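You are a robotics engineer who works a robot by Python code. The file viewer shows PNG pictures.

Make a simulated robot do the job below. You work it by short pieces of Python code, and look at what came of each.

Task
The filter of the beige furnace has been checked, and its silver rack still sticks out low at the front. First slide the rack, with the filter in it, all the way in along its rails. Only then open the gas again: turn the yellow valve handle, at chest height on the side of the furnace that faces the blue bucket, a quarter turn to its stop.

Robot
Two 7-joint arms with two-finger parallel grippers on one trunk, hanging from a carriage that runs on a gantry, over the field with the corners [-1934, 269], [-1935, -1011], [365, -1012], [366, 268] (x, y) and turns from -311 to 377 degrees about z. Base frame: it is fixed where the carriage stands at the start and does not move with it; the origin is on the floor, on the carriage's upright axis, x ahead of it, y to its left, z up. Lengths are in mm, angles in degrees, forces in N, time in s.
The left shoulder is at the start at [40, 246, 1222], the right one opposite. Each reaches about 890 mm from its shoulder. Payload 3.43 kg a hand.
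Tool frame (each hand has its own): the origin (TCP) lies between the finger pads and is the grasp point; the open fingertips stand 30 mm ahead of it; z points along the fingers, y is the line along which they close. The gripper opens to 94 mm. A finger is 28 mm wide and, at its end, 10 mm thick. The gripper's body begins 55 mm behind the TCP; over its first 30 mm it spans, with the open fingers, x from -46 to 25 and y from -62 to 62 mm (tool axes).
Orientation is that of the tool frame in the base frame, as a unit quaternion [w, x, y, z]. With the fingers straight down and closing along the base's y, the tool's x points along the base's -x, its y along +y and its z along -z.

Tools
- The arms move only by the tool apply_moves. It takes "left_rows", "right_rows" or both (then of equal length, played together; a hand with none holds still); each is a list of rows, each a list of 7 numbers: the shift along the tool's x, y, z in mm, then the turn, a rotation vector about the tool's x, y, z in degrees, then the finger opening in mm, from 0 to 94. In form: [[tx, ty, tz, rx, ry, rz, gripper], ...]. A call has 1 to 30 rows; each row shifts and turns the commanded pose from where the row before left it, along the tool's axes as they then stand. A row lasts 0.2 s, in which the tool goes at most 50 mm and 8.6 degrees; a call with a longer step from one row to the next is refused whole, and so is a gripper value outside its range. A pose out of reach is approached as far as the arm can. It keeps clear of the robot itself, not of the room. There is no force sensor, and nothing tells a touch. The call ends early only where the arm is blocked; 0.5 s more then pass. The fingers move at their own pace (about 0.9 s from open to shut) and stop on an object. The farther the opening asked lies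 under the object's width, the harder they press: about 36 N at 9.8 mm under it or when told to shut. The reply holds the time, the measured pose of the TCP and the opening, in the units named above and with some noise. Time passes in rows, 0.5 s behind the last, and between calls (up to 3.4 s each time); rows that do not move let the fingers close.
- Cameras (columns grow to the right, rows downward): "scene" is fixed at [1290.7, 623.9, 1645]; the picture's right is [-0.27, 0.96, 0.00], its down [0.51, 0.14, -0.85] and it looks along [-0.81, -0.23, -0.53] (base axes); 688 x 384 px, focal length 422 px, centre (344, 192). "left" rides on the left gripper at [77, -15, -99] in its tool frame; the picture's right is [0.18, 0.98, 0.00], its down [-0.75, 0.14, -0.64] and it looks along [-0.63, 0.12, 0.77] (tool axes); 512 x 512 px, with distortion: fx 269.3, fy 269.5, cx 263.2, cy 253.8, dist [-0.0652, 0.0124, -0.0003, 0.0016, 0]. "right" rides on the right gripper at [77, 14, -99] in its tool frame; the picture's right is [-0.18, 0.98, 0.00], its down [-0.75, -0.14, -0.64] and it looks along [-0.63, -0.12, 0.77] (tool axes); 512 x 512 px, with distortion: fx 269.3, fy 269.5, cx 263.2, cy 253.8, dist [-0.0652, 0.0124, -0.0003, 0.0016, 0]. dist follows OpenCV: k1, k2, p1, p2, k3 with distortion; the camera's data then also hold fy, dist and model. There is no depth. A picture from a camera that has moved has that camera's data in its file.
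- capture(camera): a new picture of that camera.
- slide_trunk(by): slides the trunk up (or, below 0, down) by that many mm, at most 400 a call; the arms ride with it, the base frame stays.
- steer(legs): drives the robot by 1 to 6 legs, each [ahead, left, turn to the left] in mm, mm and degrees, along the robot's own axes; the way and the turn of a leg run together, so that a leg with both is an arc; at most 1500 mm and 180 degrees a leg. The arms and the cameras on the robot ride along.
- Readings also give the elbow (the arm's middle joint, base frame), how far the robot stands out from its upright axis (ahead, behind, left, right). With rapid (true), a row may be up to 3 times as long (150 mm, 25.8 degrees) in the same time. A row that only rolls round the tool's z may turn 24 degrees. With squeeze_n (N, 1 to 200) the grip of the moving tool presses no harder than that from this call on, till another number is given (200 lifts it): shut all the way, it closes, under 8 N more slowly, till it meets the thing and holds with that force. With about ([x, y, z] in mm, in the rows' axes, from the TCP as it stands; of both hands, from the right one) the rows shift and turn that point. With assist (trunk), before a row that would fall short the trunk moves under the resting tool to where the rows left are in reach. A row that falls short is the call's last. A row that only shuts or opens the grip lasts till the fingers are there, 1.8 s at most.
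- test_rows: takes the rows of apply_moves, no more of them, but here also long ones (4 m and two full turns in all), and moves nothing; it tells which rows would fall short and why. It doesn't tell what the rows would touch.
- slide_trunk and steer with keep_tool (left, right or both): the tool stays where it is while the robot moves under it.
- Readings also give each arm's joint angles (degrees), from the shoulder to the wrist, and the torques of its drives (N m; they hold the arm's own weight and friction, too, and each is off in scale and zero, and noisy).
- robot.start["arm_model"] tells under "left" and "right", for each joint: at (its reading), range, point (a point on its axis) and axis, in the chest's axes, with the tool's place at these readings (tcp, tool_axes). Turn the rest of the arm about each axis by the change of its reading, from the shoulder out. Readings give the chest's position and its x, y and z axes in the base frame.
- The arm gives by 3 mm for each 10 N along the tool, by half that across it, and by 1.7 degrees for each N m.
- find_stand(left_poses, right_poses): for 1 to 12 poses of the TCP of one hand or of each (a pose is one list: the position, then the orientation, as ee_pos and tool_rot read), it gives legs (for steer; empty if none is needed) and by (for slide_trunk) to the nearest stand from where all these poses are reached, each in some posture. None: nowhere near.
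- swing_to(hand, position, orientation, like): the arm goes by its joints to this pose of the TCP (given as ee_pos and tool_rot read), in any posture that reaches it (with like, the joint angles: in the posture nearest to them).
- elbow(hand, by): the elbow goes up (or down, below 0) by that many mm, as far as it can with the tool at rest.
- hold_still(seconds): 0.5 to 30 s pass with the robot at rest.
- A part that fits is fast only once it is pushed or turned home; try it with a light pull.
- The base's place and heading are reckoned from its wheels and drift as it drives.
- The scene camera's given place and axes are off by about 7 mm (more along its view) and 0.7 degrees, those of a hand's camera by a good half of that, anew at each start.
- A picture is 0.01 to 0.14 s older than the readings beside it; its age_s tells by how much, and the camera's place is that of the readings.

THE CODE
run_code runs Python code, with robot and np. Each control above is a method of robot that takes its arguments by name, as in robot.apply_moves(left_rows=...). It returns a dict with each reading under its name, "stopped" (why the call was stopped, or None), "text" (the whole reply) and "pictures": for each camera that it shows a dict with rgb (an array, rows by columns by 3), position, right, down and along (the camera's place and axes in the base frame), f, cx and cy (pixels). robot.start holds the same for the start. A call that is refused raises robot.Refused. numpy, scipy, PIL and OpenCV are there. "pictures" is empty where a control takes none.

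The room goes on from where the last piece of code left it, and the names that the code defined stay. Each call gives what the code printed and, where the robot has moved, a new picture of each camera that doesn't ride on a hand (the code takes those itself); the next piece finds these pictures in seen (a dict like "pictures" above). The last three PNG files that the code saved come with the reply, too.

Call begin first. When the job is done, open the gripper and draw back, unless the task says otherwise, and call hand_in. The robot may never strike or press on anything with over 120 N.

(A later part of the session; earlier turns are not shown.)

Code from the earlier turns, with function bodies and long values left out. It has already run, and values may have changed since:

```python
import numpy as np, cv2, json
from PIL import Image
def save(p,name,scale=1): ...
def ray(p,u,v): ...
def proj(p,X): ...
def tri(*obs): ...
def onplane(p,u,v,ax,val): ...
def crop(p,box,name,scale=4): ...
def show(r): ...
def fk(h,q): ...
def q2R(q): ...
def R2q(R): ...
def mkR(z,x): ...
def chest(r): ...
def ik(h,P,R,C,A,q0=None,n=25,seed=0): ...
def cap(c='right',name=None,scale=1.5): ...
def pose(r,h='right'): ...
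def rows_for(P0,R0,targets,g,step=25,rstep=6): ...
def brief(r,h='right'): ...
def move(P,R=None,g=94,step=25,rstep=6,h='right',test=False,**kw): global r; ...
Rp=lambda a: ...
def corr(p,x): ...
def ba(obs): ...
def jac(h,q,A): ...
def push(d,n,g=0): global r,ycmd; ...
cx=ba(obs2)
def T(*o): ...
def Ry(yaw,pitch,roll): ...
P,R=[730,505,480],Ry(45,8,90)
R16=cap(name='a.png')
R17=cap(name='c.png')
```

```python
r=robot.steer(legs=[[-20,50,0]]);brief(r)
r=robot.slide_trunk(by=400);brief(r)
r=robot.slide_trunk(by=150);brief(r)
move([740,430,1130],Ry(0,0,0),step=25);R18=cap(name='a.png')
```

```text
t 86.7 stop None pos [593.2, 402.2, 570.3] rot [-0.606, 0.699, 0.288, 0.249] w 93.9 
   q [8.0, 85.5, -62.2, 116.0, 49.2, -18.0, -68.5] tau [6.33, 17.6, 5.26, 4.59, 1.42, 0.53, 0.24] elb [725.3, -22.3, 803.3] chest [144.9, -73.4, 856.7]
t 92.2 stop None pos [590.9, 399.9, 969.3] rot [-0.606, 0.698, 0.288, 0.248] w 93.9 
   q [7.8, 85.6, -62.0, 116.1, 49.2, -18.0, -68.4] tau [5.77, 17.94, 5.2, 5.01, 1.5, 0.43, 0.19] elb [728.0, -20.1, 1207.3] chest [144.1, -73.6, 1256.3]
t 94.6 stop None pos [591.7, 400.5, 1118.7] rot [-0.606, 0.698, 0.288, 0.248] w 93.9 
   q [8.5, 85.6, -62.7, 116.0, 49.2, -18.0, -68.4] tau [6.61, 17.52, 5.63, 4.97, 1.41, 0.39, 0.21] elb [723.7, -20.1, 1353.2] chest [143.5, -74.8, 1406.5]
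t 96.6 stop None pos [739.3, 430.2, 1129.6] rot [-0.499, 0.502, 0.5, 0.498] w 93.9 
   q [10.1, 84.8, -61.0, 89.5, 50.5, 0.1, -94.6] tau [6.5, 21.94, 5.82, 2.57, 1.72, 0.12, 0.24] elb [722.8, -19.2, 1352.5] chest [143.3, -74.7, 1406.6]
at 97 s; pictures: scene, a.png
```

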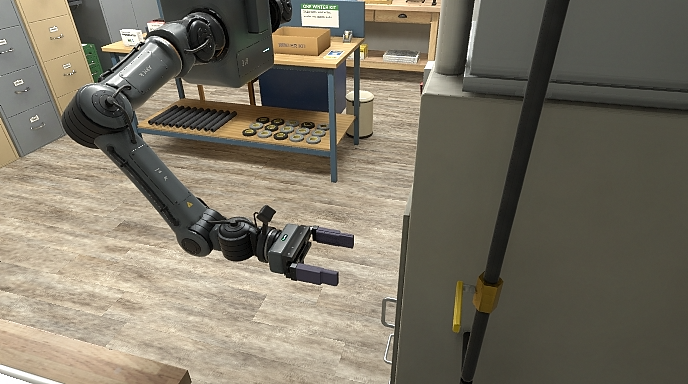

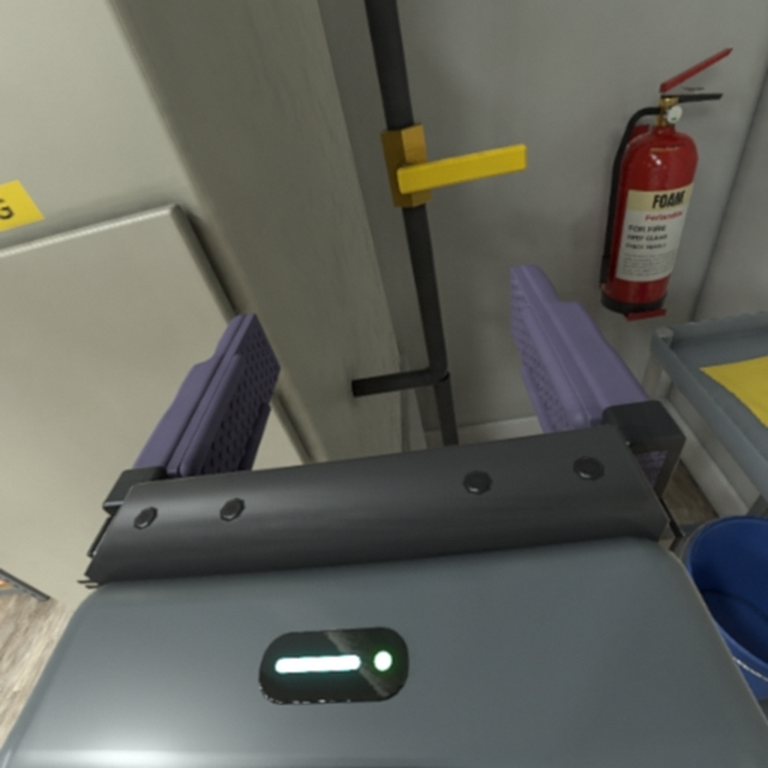

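```python
r=robot.steer(legs=[[130,-80,0]],keep_tool='right');brief(r)
move([780,570,1130],Ry(0,0,0),step=20);R19=cap(name='a.png')
move([800,570,1130],Ry(0,0,90),step=20);R20=cap(name='b.png')
move([800,570,1080],Ry(0,0,150),step=20,rstep=8);R21=cap(name='c.png')
```

```text
t 100.3 stop None pos [742.7, 428.9, 1129.4] rot [-0.498, 0.502, 0.499, 0.501] w 93.9 
   q [-3.2, 93.5, -72.8, 113.4, 76.8, -5.1, -109.3] tau [3.11, 19.8, 2.66, 3.55, 1.52, 0.53, 0.23] elb [814.4, 95.7, 1395.7] chest [227.6, 55.9, 1407.5]
t 102.4 stop None pos [780.0, 568.5, 1129.9] rot [-0.498, 0.502, 0.5, 0.501] w 93.9 
   q [10.1, 83.0, -59.0, 95.6, 48.9, -4.3, -101.2] tau [7.72, 20.42, 6.59, 3.35, 1.59, 0.22, 0.21] elb [806.9, 112.3, 1345.1] chest [227.3, 55.7, 1407.5]
t 106.0 stop None pos [800.0, 571.7, 1129.8] rot [0.708, -0.706, -0.003, 0.003] w 93.9 
   q [5.0, 82.4, -52.3, 91.9, 47.3, -0.6, -8.9] tau [6.81, 21.64, 5.91, 2.74, 1.69, 0.32, 0.18] elb [806.9, 112.5, 1339.8] chest [227.3, 55.8, 1407.5]
t 108.0 stop None pos [799.5, 570.4, 1079.3] rot [0.614, -0.611, 0.355, 0.352] w 93.9 
   q [3.4, 74.2, -50.7, 84.7, 47.4, 3.4, 48.1] tau [6.84, 20.45, 6.44, 3.15, 1.68, 0.4, 0.19] elb [794.6, 112.0, 1293.3] chest [226.2, 55.4, 1408.7]
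at 108 s; pictures: scene, a.png, b.png, c.png
```

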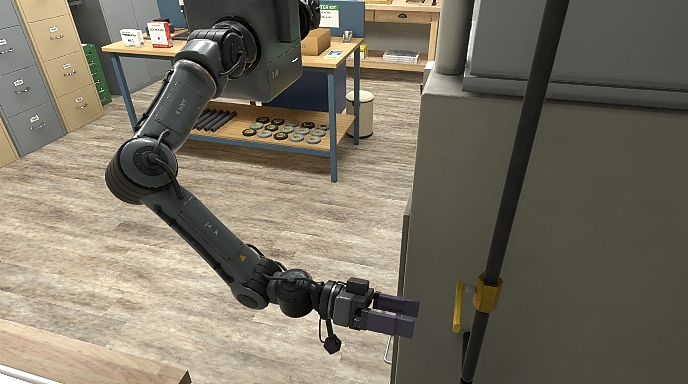

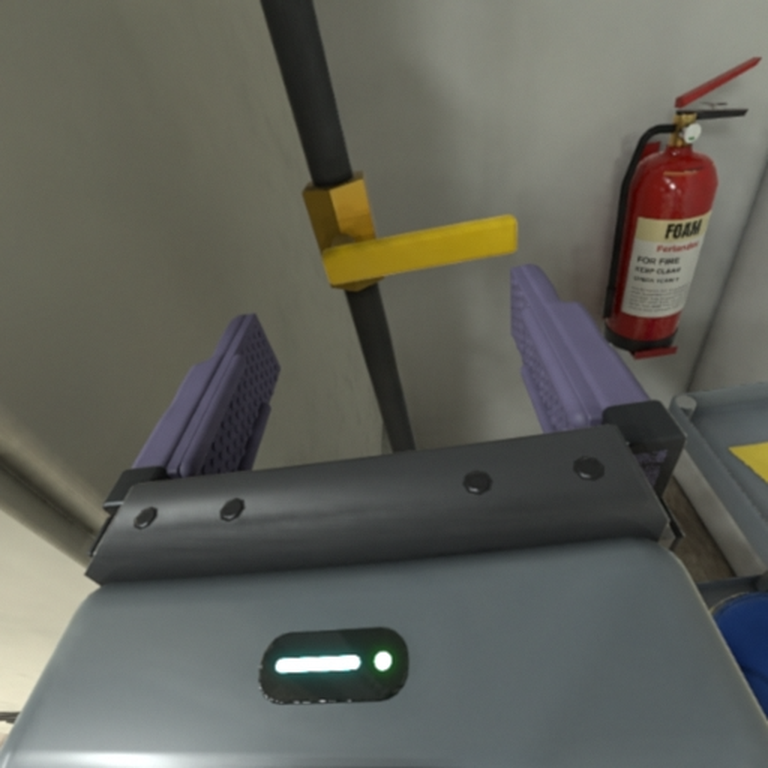

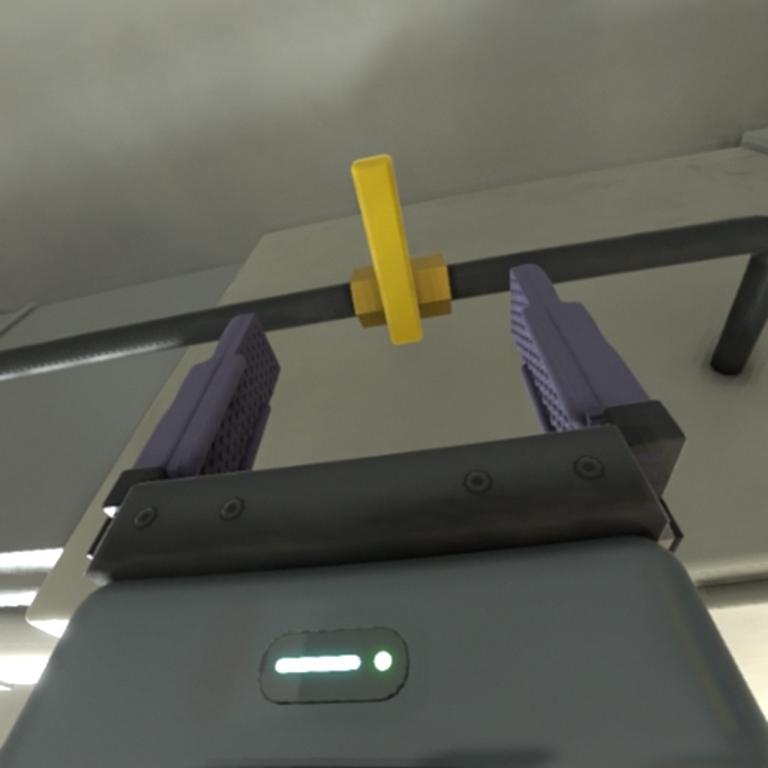

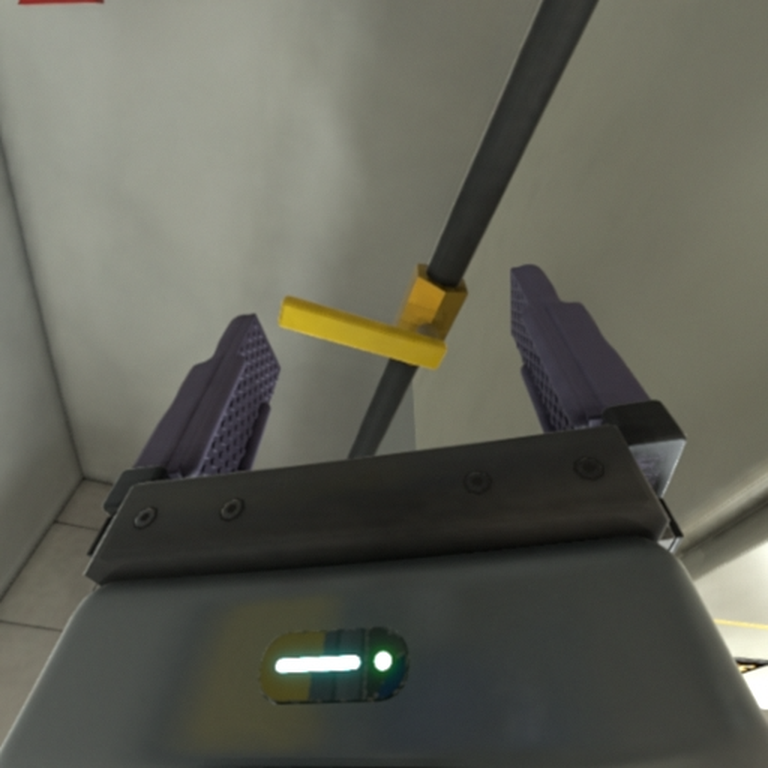

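```python
crop(R19,(190,100,360,210),'a.png',6)
crop(R20,(200,90,340,240),'b.png',6)
crop(R21,(170,160,330,260),'c.png',6)
```

```text
at 108 s; pictures: a.png, b.png, c.png
```

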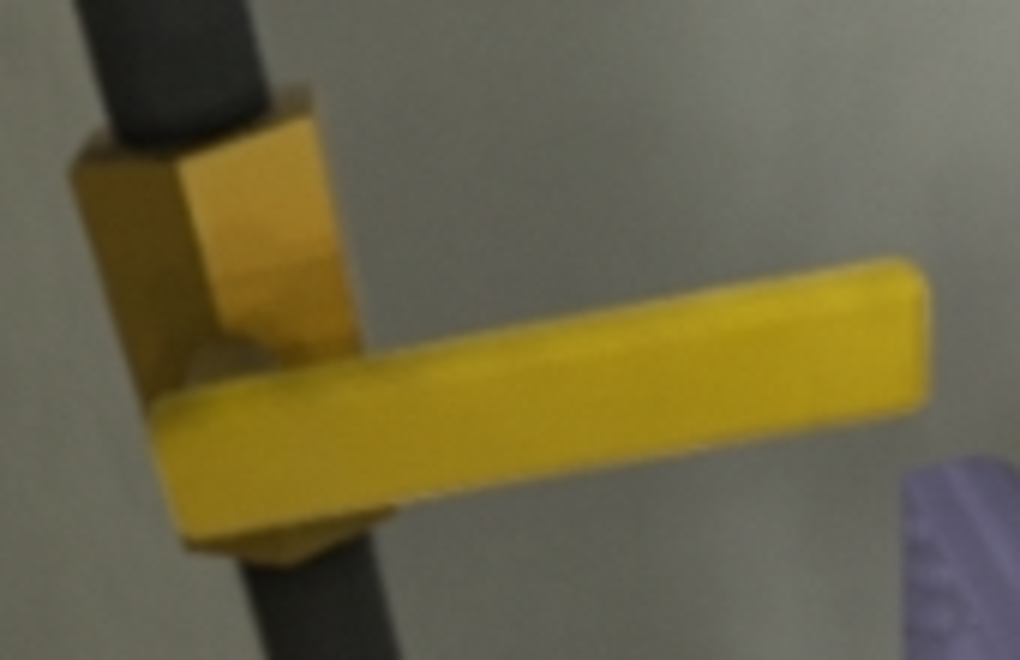

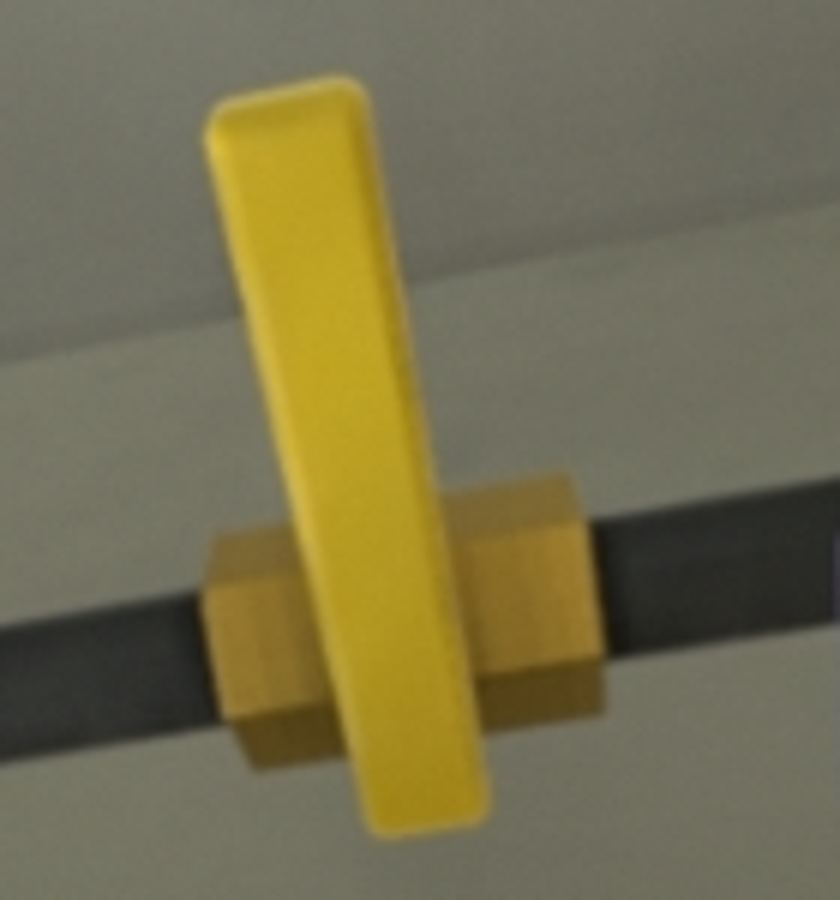

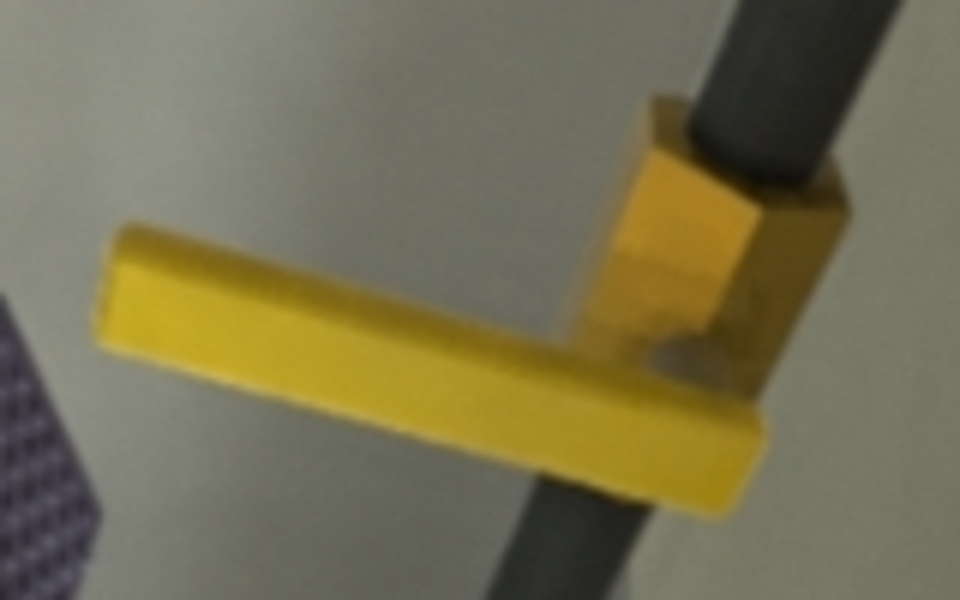

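```python
def cp(p,o,u,v): return (corr(p,cx),o[0]+u/6-.5,o[1]+v/6-.5)
o19,o20,o21=(190,100),(200,90),(170,160)
print('hex top front',tri(cp(R19,o19,180,163),cp(R20,o20,226,716)))
print('hex bot front',tri(cp(R19,o19,278,566),cp(R20,o20,606,655),cp(R21,o21,760,210)))
print('hex top right',tri(cp(R19,o19,317,115),cp(R20,o20,203,590)))
print('hex bot left',tri(cp(R20,o20,606,712),cp(R21,o21,852,210)))
print('hex bot right',tri(cp(R20,o20,585,517),cp(R21,o21,654,148)))
print('tip top',tri(cp(R19,o19,925,295),cp(R20,o20,212,140),cp(R21,o21,97,345)))
print('tip bot',tri(cp(R19,o19,925,408),cp(R20,o20,358,112),cp(R21,o21,108,270)))
print('root top',tri(cp(R19,o19,152,428),cp(R20,o20,370,840),cp(R21,o21,722,520)))
print('root bot',tri(cp(R19,o19,186,543),cp(R20,o20,490,822),cp(R21,o21,765,445)))
```

```text
hex top front (array([ 756.1,  696.4, 1158.3]), [0.5, 0.5])
hex bot front (array([ 755.7,  696.4, 1099. ]), [0.9, 0.7, 1.1])
hex top right (array([ 773.9,  705.1, 1158.4]), [0.8, 0.8])
hex bot left (array([ 740.1,  705.7, 1098.7]), [0.2, 0.2])
hex bot right (array([ 774.1,  705.1, 1098.8]), [0.3, 0.3])
tip top (array([ 844.4,  664.5, 1135. ]), [0.5, 0.9, 0.6])
tip bot (array([ 844.4,  663. , 1120.6]), [1.0, 1.5, 0.7])
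root top (array([ 749.9,  666.1, 1135.7]), [0.2, 0.6, 0.5])
root bot (array([ 749.9,  665.4, 1119.4]), [0.5, 0.8, 0.4])
at 108 s; pictures: none, as the robot has not moved
```

```python
AX=np.array([756.5,669,1128.2])
move([821,590,1128],Ry(0,0,90),g=55,step=20,rstep=8)
move([821.5,630,1128],Ry(0,0,90),g=55,step=12)
move([821.5,656,1128],Ry(0,0,90),g=55,step=8);R22=cap(name='a.png')
P0,R0_=pose(r);ab=R0_.T@(AX-P0);print(ab)
for sg in(-1,1): print(robot.test_rows(right_rows=[[0,0,0,0,0,sg*5,55]]*19,about=[float(a) for a in ab])['text'])
```

```text
t 110.0 stop None pos [821.9, 590.1, 1128.6] rot [-0.705, 0.71, 0.001, -0.001] w 55.3 
   q [10.0, 80.2, -53.6, 86.2, 43.2, 2.1, -7.0] tau [8.19, 22.1, 6.87, 2.99, 1.58, 0.17, 0.22] elb [802.0, 119.4, 1328.1] chest [226.5, 55.5, 1408.7]
t 111.3 stop None pos [821.7, 630.1, 1127.5] rot [0.709, -0.705, -0.001, -0.001] w 55.3 
   q [15.9, 73.9, -51.6, 80.0, 36.3, 4.8, -9.8] tau [9.72, 19.46, 7.42, 3.14, 1.57, 0.18, 0.14] elb [793.8, 136.1, 1300.5] chest [226.6, 55.4, 1408.7]
t 112.4 stop None pos [820.9, 656.6, 1129.5] rot [-0.705, 0.709, 0.0, -0.002] w 55.3 
   q [20.3, 70.5, -50.8, 76.3, 31.0, 6.2, -11.0] tau [10.02, 19.74, 7.29, 3.6, 1.63, 0.2, 0.17] elb [786.4, 154.2, 1286.1] chest [226.5, 55.5, 1408.7]
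[-64.36081864   1.41143031  12.58979304]
every row is in reach
every row is in reach
at 112 s; pictures: scene, a.png
```

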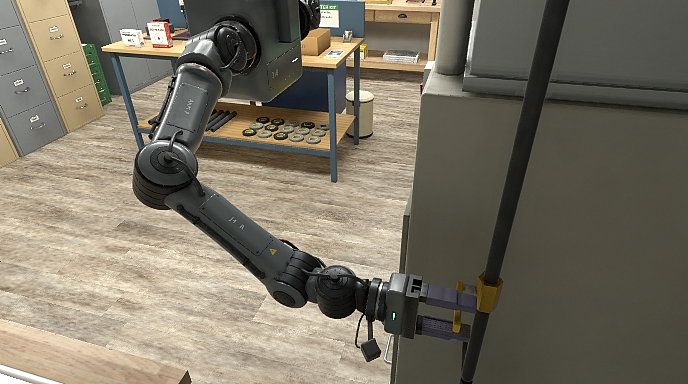

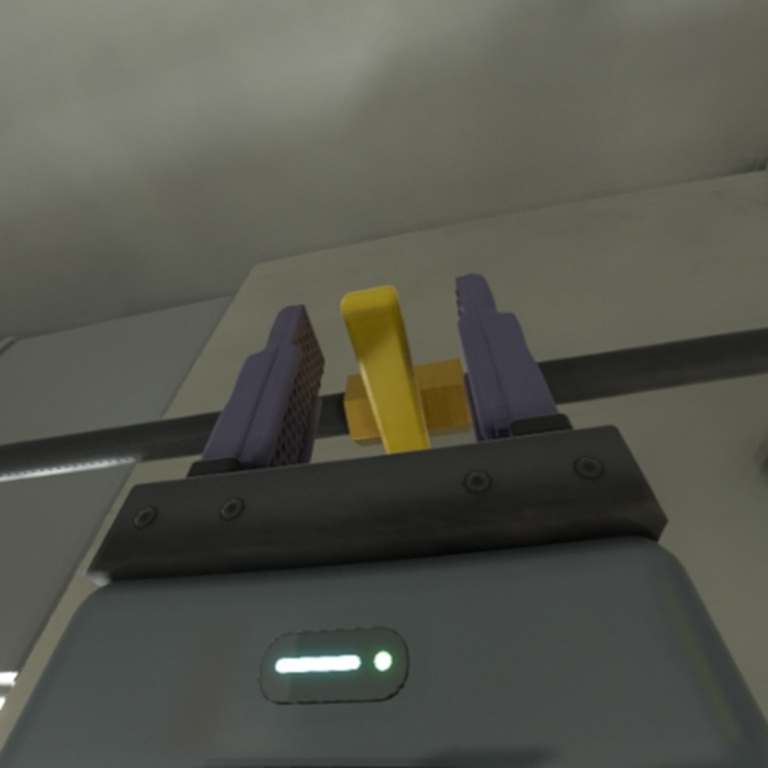

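```python
r=robot.apply_moves(right_rows=[[0,0,0,0,0,0,0]]);brief(r)
P0,R0_=pose(r);ab=R0_.T@(AX-P0);print(ab)
ab=[float(a) for a in ab];acmd=0
def turn(a,n,g=0):
    global r,acmd
    r=robot.apply_moves(right_rows=[[0,0,0,0,0,-a/n,g]]*n,about=ab);acmd+=a
    P,R=pose(r);d=P-AX
    ap=np.degrees(np.arctan2(d[2],d[0]));ar=np.degrees(np.arctan2(R[2,0],R[0,0]))
    print('cmd',acmd,'pos angle',round(ap,1),'roll',round(ar,1),'rad',round(np.hypot(d[0],d[2]),1),'y',P[1],'w',r['right_width'],r['stopped'],r['right_joint torques'])
    return acmd-ar,acmd-ap
turn(2.5,2);turn(2.5,2)
R23=cap(name='a.png')
```

```text
t 113.6 stop None pos [820.7, 656.4, 1129.5] rot [-0.706, 0.709, -0.001, -0.001] w 22.2 
   q [20.3, 70.6, -50.8, 76.5, 31.1, 5.8, -11.1] tau [10.39, 19.21, 7.14, 3.44, 1.63, 0.33, 0.17] elb [786.9, 151.3, 1286.0] chest [226.6, 55.5, 1408.7]
[-64.19614411   1.42803882  12.60578383]
cmd 2.5 pos angle 2.6 roll 1.6 rad 64.7 y 656.7 w 22.2 None [11.32, 20.78, 7.68, 3.52, 1.82, 0.35, -0.25]
cmd 5.0 pos angle 5.1 roll 4.2 rad 64.6 y 656.7 w 22.2 None [12.13, 21.35, 7.99, 4.05, 2.15, 0.19, -0.09]
at 115 s; pictures: scene, a.png
```

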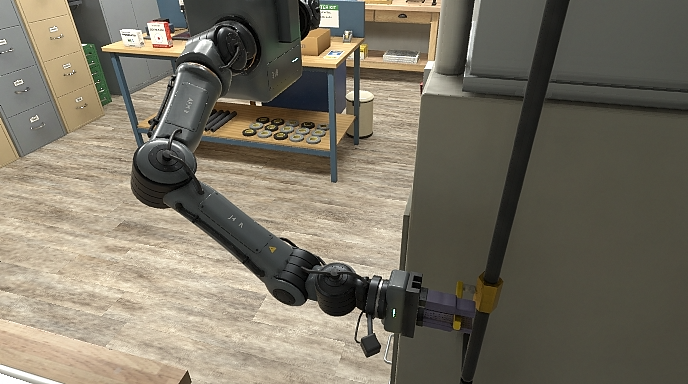

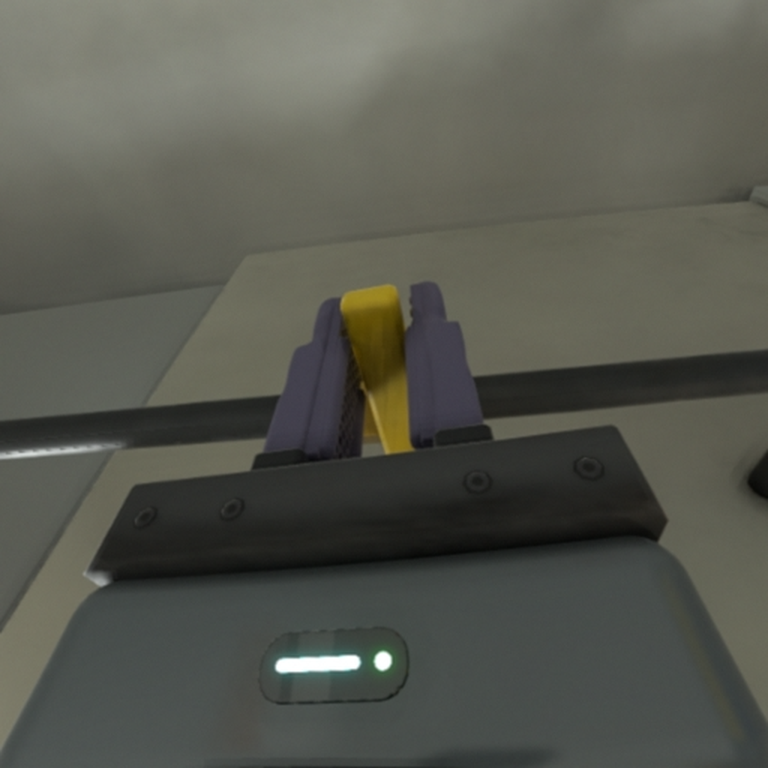

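```python
for a,n in [(15,5),(20,6),(20,6),(15,5),(8,4),(4,2),(2,2),(2,2),(2,2),(2,2)]:
    l=turn(a,n)
    if max(l)>3.2 or r['stopped']: break
brief(r);R24=cap(name='a.png')
```

```text
cmd 20.0 pos angle 21.1 roll 19.5 rad 64.7 y 657.0 w 22.2 None [11.73, 20.33, 8.45, 3.52, 2.09, 0.22, -0.13]
cmd 40.0 pos angle 39.6 roll 39.7 rad 65.1 y 657.0 w 22.2 None [10.67, 18.44, 7.25, 4.6, 1.61, 0.81, -0.09]
cmd 60.0 pos angle 59.2 roll 59.7 rad 67.0 y 657.3 w 22.2 None [9.33, 16.76, 6.83, 4.99, 1.55, 0.87, -0.09]
cmd 75.0 pos angle 74.4 roll 74.6 rad 66.6 y 656.7 w 22.2 None [9.96, 16.25, 6.89, 4.82, 1.35, 0.73, -0.04]
cmd 83.0 pos angle 82.3 roll 82.4 rad 67.2 y 657.1 w 22.2 None [8.59, 16.2, 6.67, 4.49, 1.39, 0.97, -0.06]
cmd 87.0 pos angle 86.0 roll 86.4 rad 66.8 y 656.6 w 22.2 None [8.24, 15.38, 6.14, 5.12, 0.99, 0.94, -0.01]
cmd 89.0 pos angle 88.4 roll 88.6 rad 66.0 y 656.3 w 22.2 None [8.57, 15.21, 6.15, 4.87, 1.04, 0.81, 0.08]
cmd 91.0 pos angle 88.7 roll 90.1 rad 65.9 y 656.4 w 22.2 None [8.91, 13.96, 6.67, 4.88, 1.0, 0.89, -0.21]
cmd 93.0 pos angle 88.7 roll 91.1 rad 65.8 y 656.4 w 22.5 None [9.69, 12.8, 6.16, 6.27, 0.7, 1.63, -0.98]
t 125.0 stop None pos [758.0, 656.4, 1194.0] rot [-0.493, 0.497, 0.503, 0.506] w 22.5 
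   q [28.6, 78.5, -59.1, 94.6, 31.1, -8.9, -103.5] tau [9.69, 12.8, 6.16, 6.27, 0.7, 1.63, -0.98] elb [803.6, 145.0, 1333.0] chest [228.8, 55.8, 1408.3]
at 125 s; pictures: scene, a.png
```

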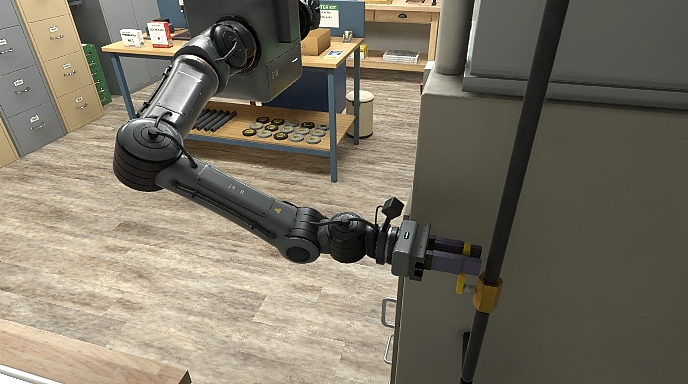

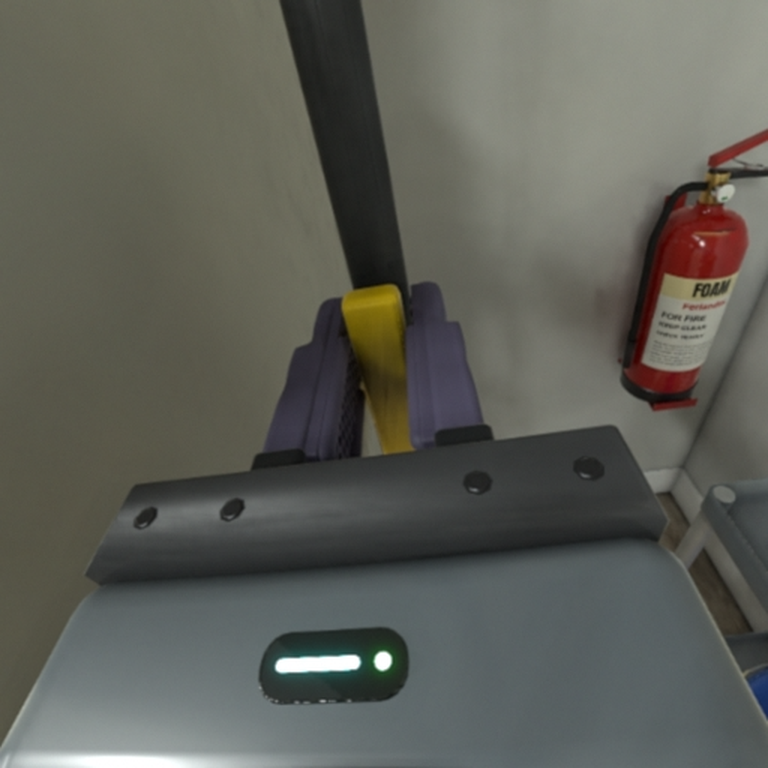

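```python
turn(-2,2)
r=robot.apply_moves(right_rows=[[0,0,0,0,0,0,60]]);brief(r)
r=robot.apply_moves(right_rows=[[0,0,-12,0,0,0,60]]*7);brief(r)
move([760,540,1130],Ry(0,0,0),g=94,step=15);R25=cap(name='a.png')
pp=proj(corr(R25,cx),[[756.5,664.5,1128.2+88],[756.5,664.5,1128.2-7]]);print(pp*1.5)
im=np.array(R25['rgb']).astype(np.uint8).copy()
im=cv2.resize(im,None,fx=3,fy=3,interpolation=cv2.INTER_CUBIC)
q=((pp+.5)*3).astype(int);cv2.line(im,tuple(map(int,q[0])),tuple(map(int,q[1])),(255,0,0),1)
Image.fromarray(im[100:700,450:1000]).save('b.png')
```

```text
cmd 91.0 pos angle 88.7 roll 90.6 rad 65.8 y 656.4 w 22.2 None [9.14, 14.23, 6.56, 5.69, 0.94, 1.1, -0.11]
t 126.6 stop None pos [753.6, 655.9, 1192.5] rot [-0.495, 0.499, 0.504, 0.502] w 60.6 
   q [28.4, 78.6, -59.1, 94.8, 30.9, -8.9, -103.3] tau [10.71, 16.46, 7.98, 3.43, 1.54, 0.43, 0.16] elb [803.6, 145.0, 1333.0] chest [226.6, 55.9, 1407.3]
t 128.5 stop None pos [753.7, 572.4, 1192.9] rot [-0.494, 0.499, 0.504, 0.502] w 60.6 
   q [19.3, 90.8, -64.1, 107.1, 45.5, -11.1, -102.1] tau [7.46, 17.87, 6.9, 2.77, 1.56, 0.35, 0.17] elb [814.1, 106.9, 1389.8] chest [226.6, 56.0, 1407.3]
t 129.9 stop None pos [761.8, 541.1, 1129.6] rot [-0.499, 0.5, 0.5, 0.501] w 93.9 
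   q [13.6, 85.7, -68.6, 101.0, 55.5, -6.4, -103.4] tau [7.03, 19.48, 5.59, 3.51, 1.52, 0.24, 0.17] elb [810.2, 113.2, 1355.5] chest [226.5, 56.0, 1407.3]
[[336.41790698  44.46991625]
 [380.71830902 251.17564577]]
at 130 s; pictures: scene, a.png, b.png
```

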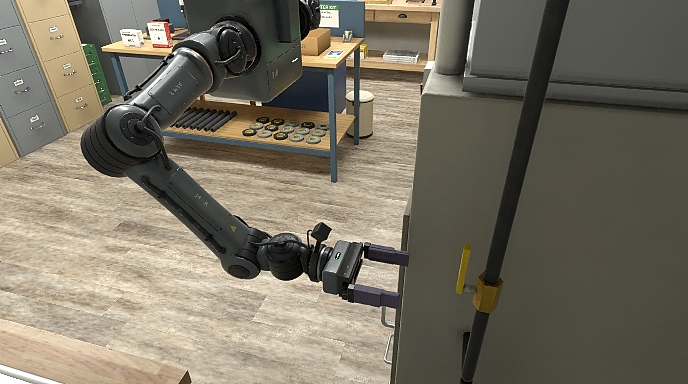

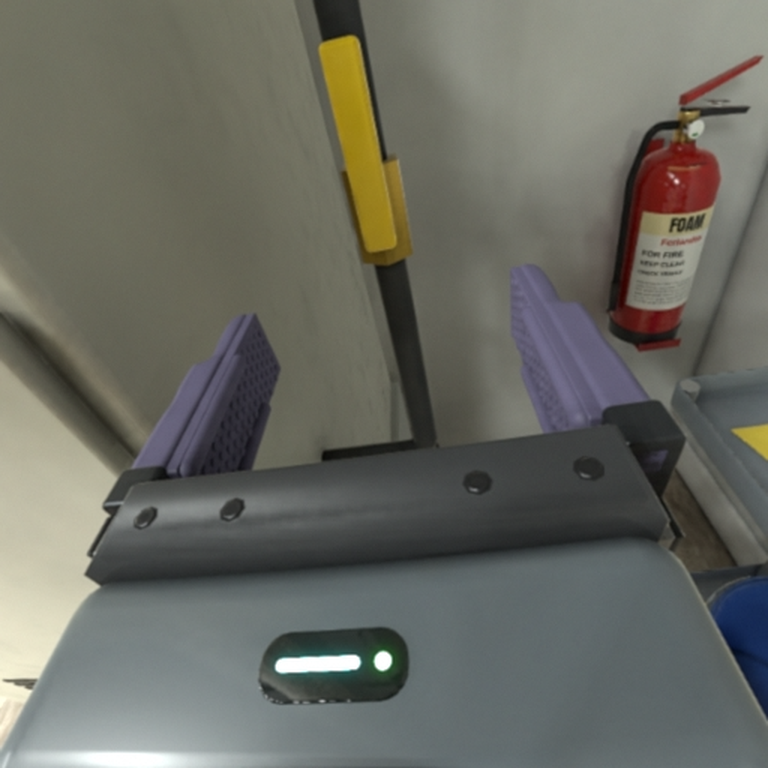

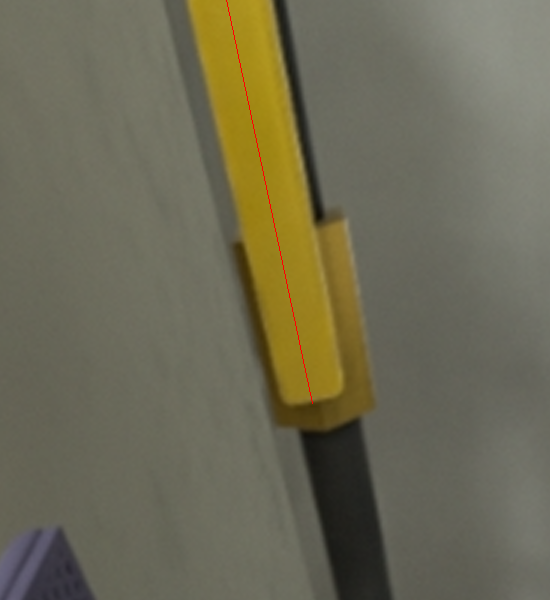

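```python
r=robot.steer(legs=[[-300,0,0],[0,200,0]]);brief(r)
r=robot.hold_still(seconds=3)
R26=cap(name='a.png')
P0,_=pose(r)
move(P0+[0,20,-130],Ry(0,25,0));R27=cap(name='b.png')
print(proj(corr(R27,cx),[[625.4,539,490],[452,536,458],[342,536,458]])*1.5)
```

```text
t 133.4 stop None pos [554.8, 244.4, 1129.5] rot [-0.501, 0.498, 0.502, 0.499] w 93.9 
   q [13.6, 85.8, -68.6, 101.1, 55.5, -6.5, -103.4] tau [6.63, 19.16, 5.53, 3.39, 1.62, 0.33, 0.19] elb [604.8, -184.8, 1358.2] chest [24.0, -244.0, 1407.1]
t 138.0 stop None pos [557.7, 263.1, 999.7] rot [-0.38, 0.596, 0.597, 0.379] w 93.9 
   q [18.0, 78.8, -66.4, 92.2, 24.0, -9.1, -99.3] tau [8.07, 18.65, 6.13, 3.41, 1.44, 0.31, 0.17] elb [600.9, -166.4, 1321.6] chest [23.6, -244.1, 1407.1]
[[468.99465706 352.04614627]
 [374.50505318 375.89650016]
 [317.24548205 384.32082364]]
at 138 s; pictures: scene, a.png, b.png
```

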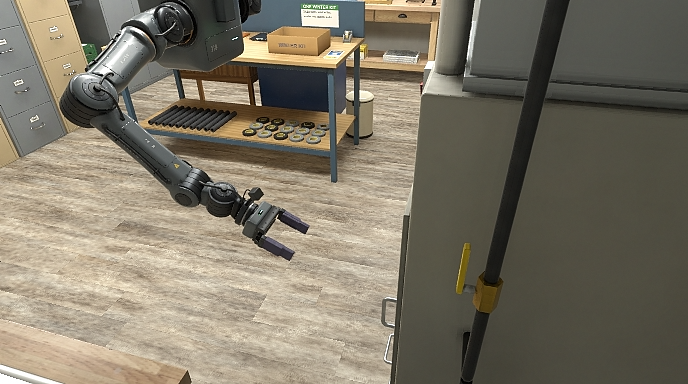

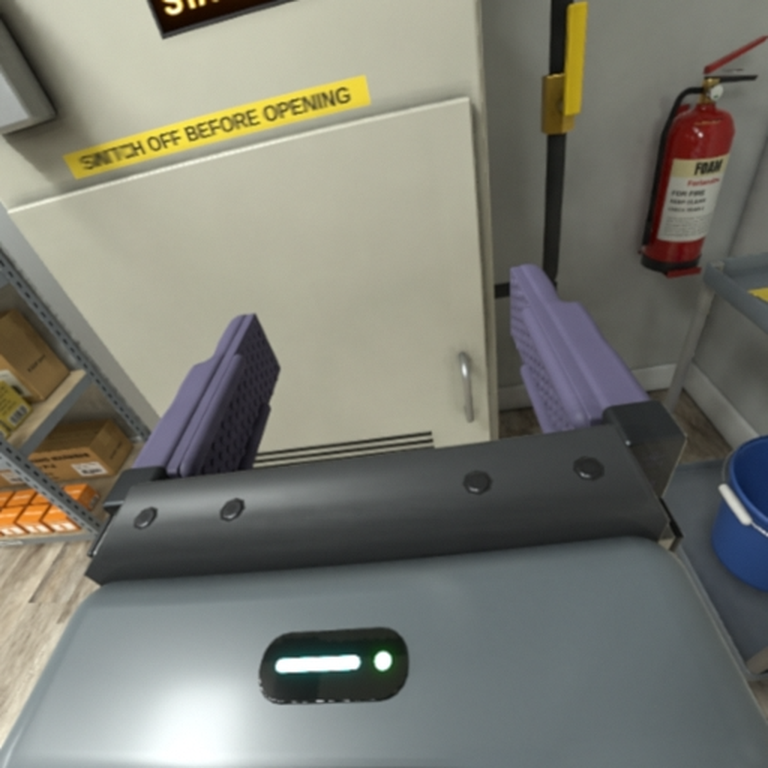

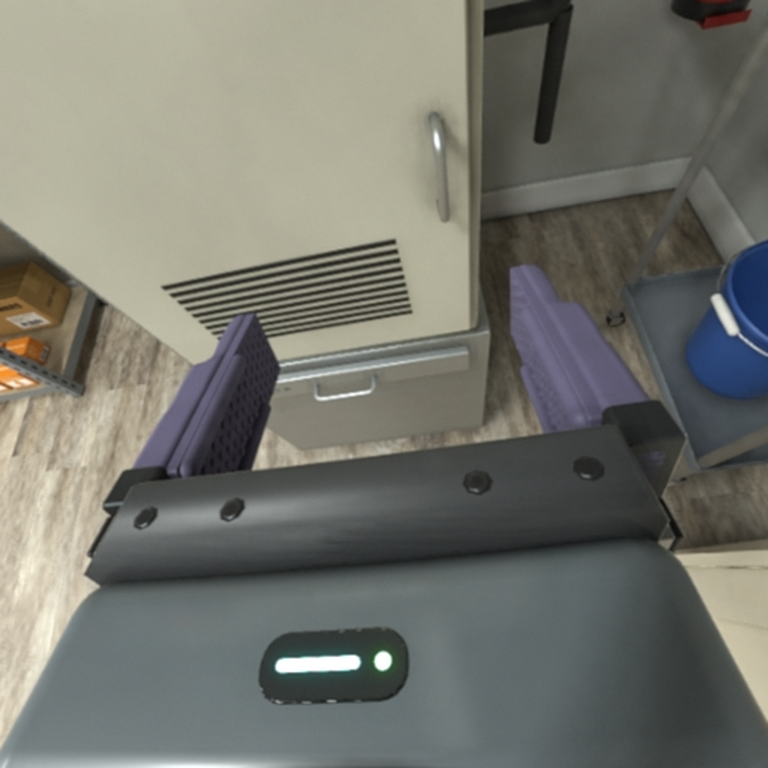

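Request:
hand_in()

```text
Handed in.
```

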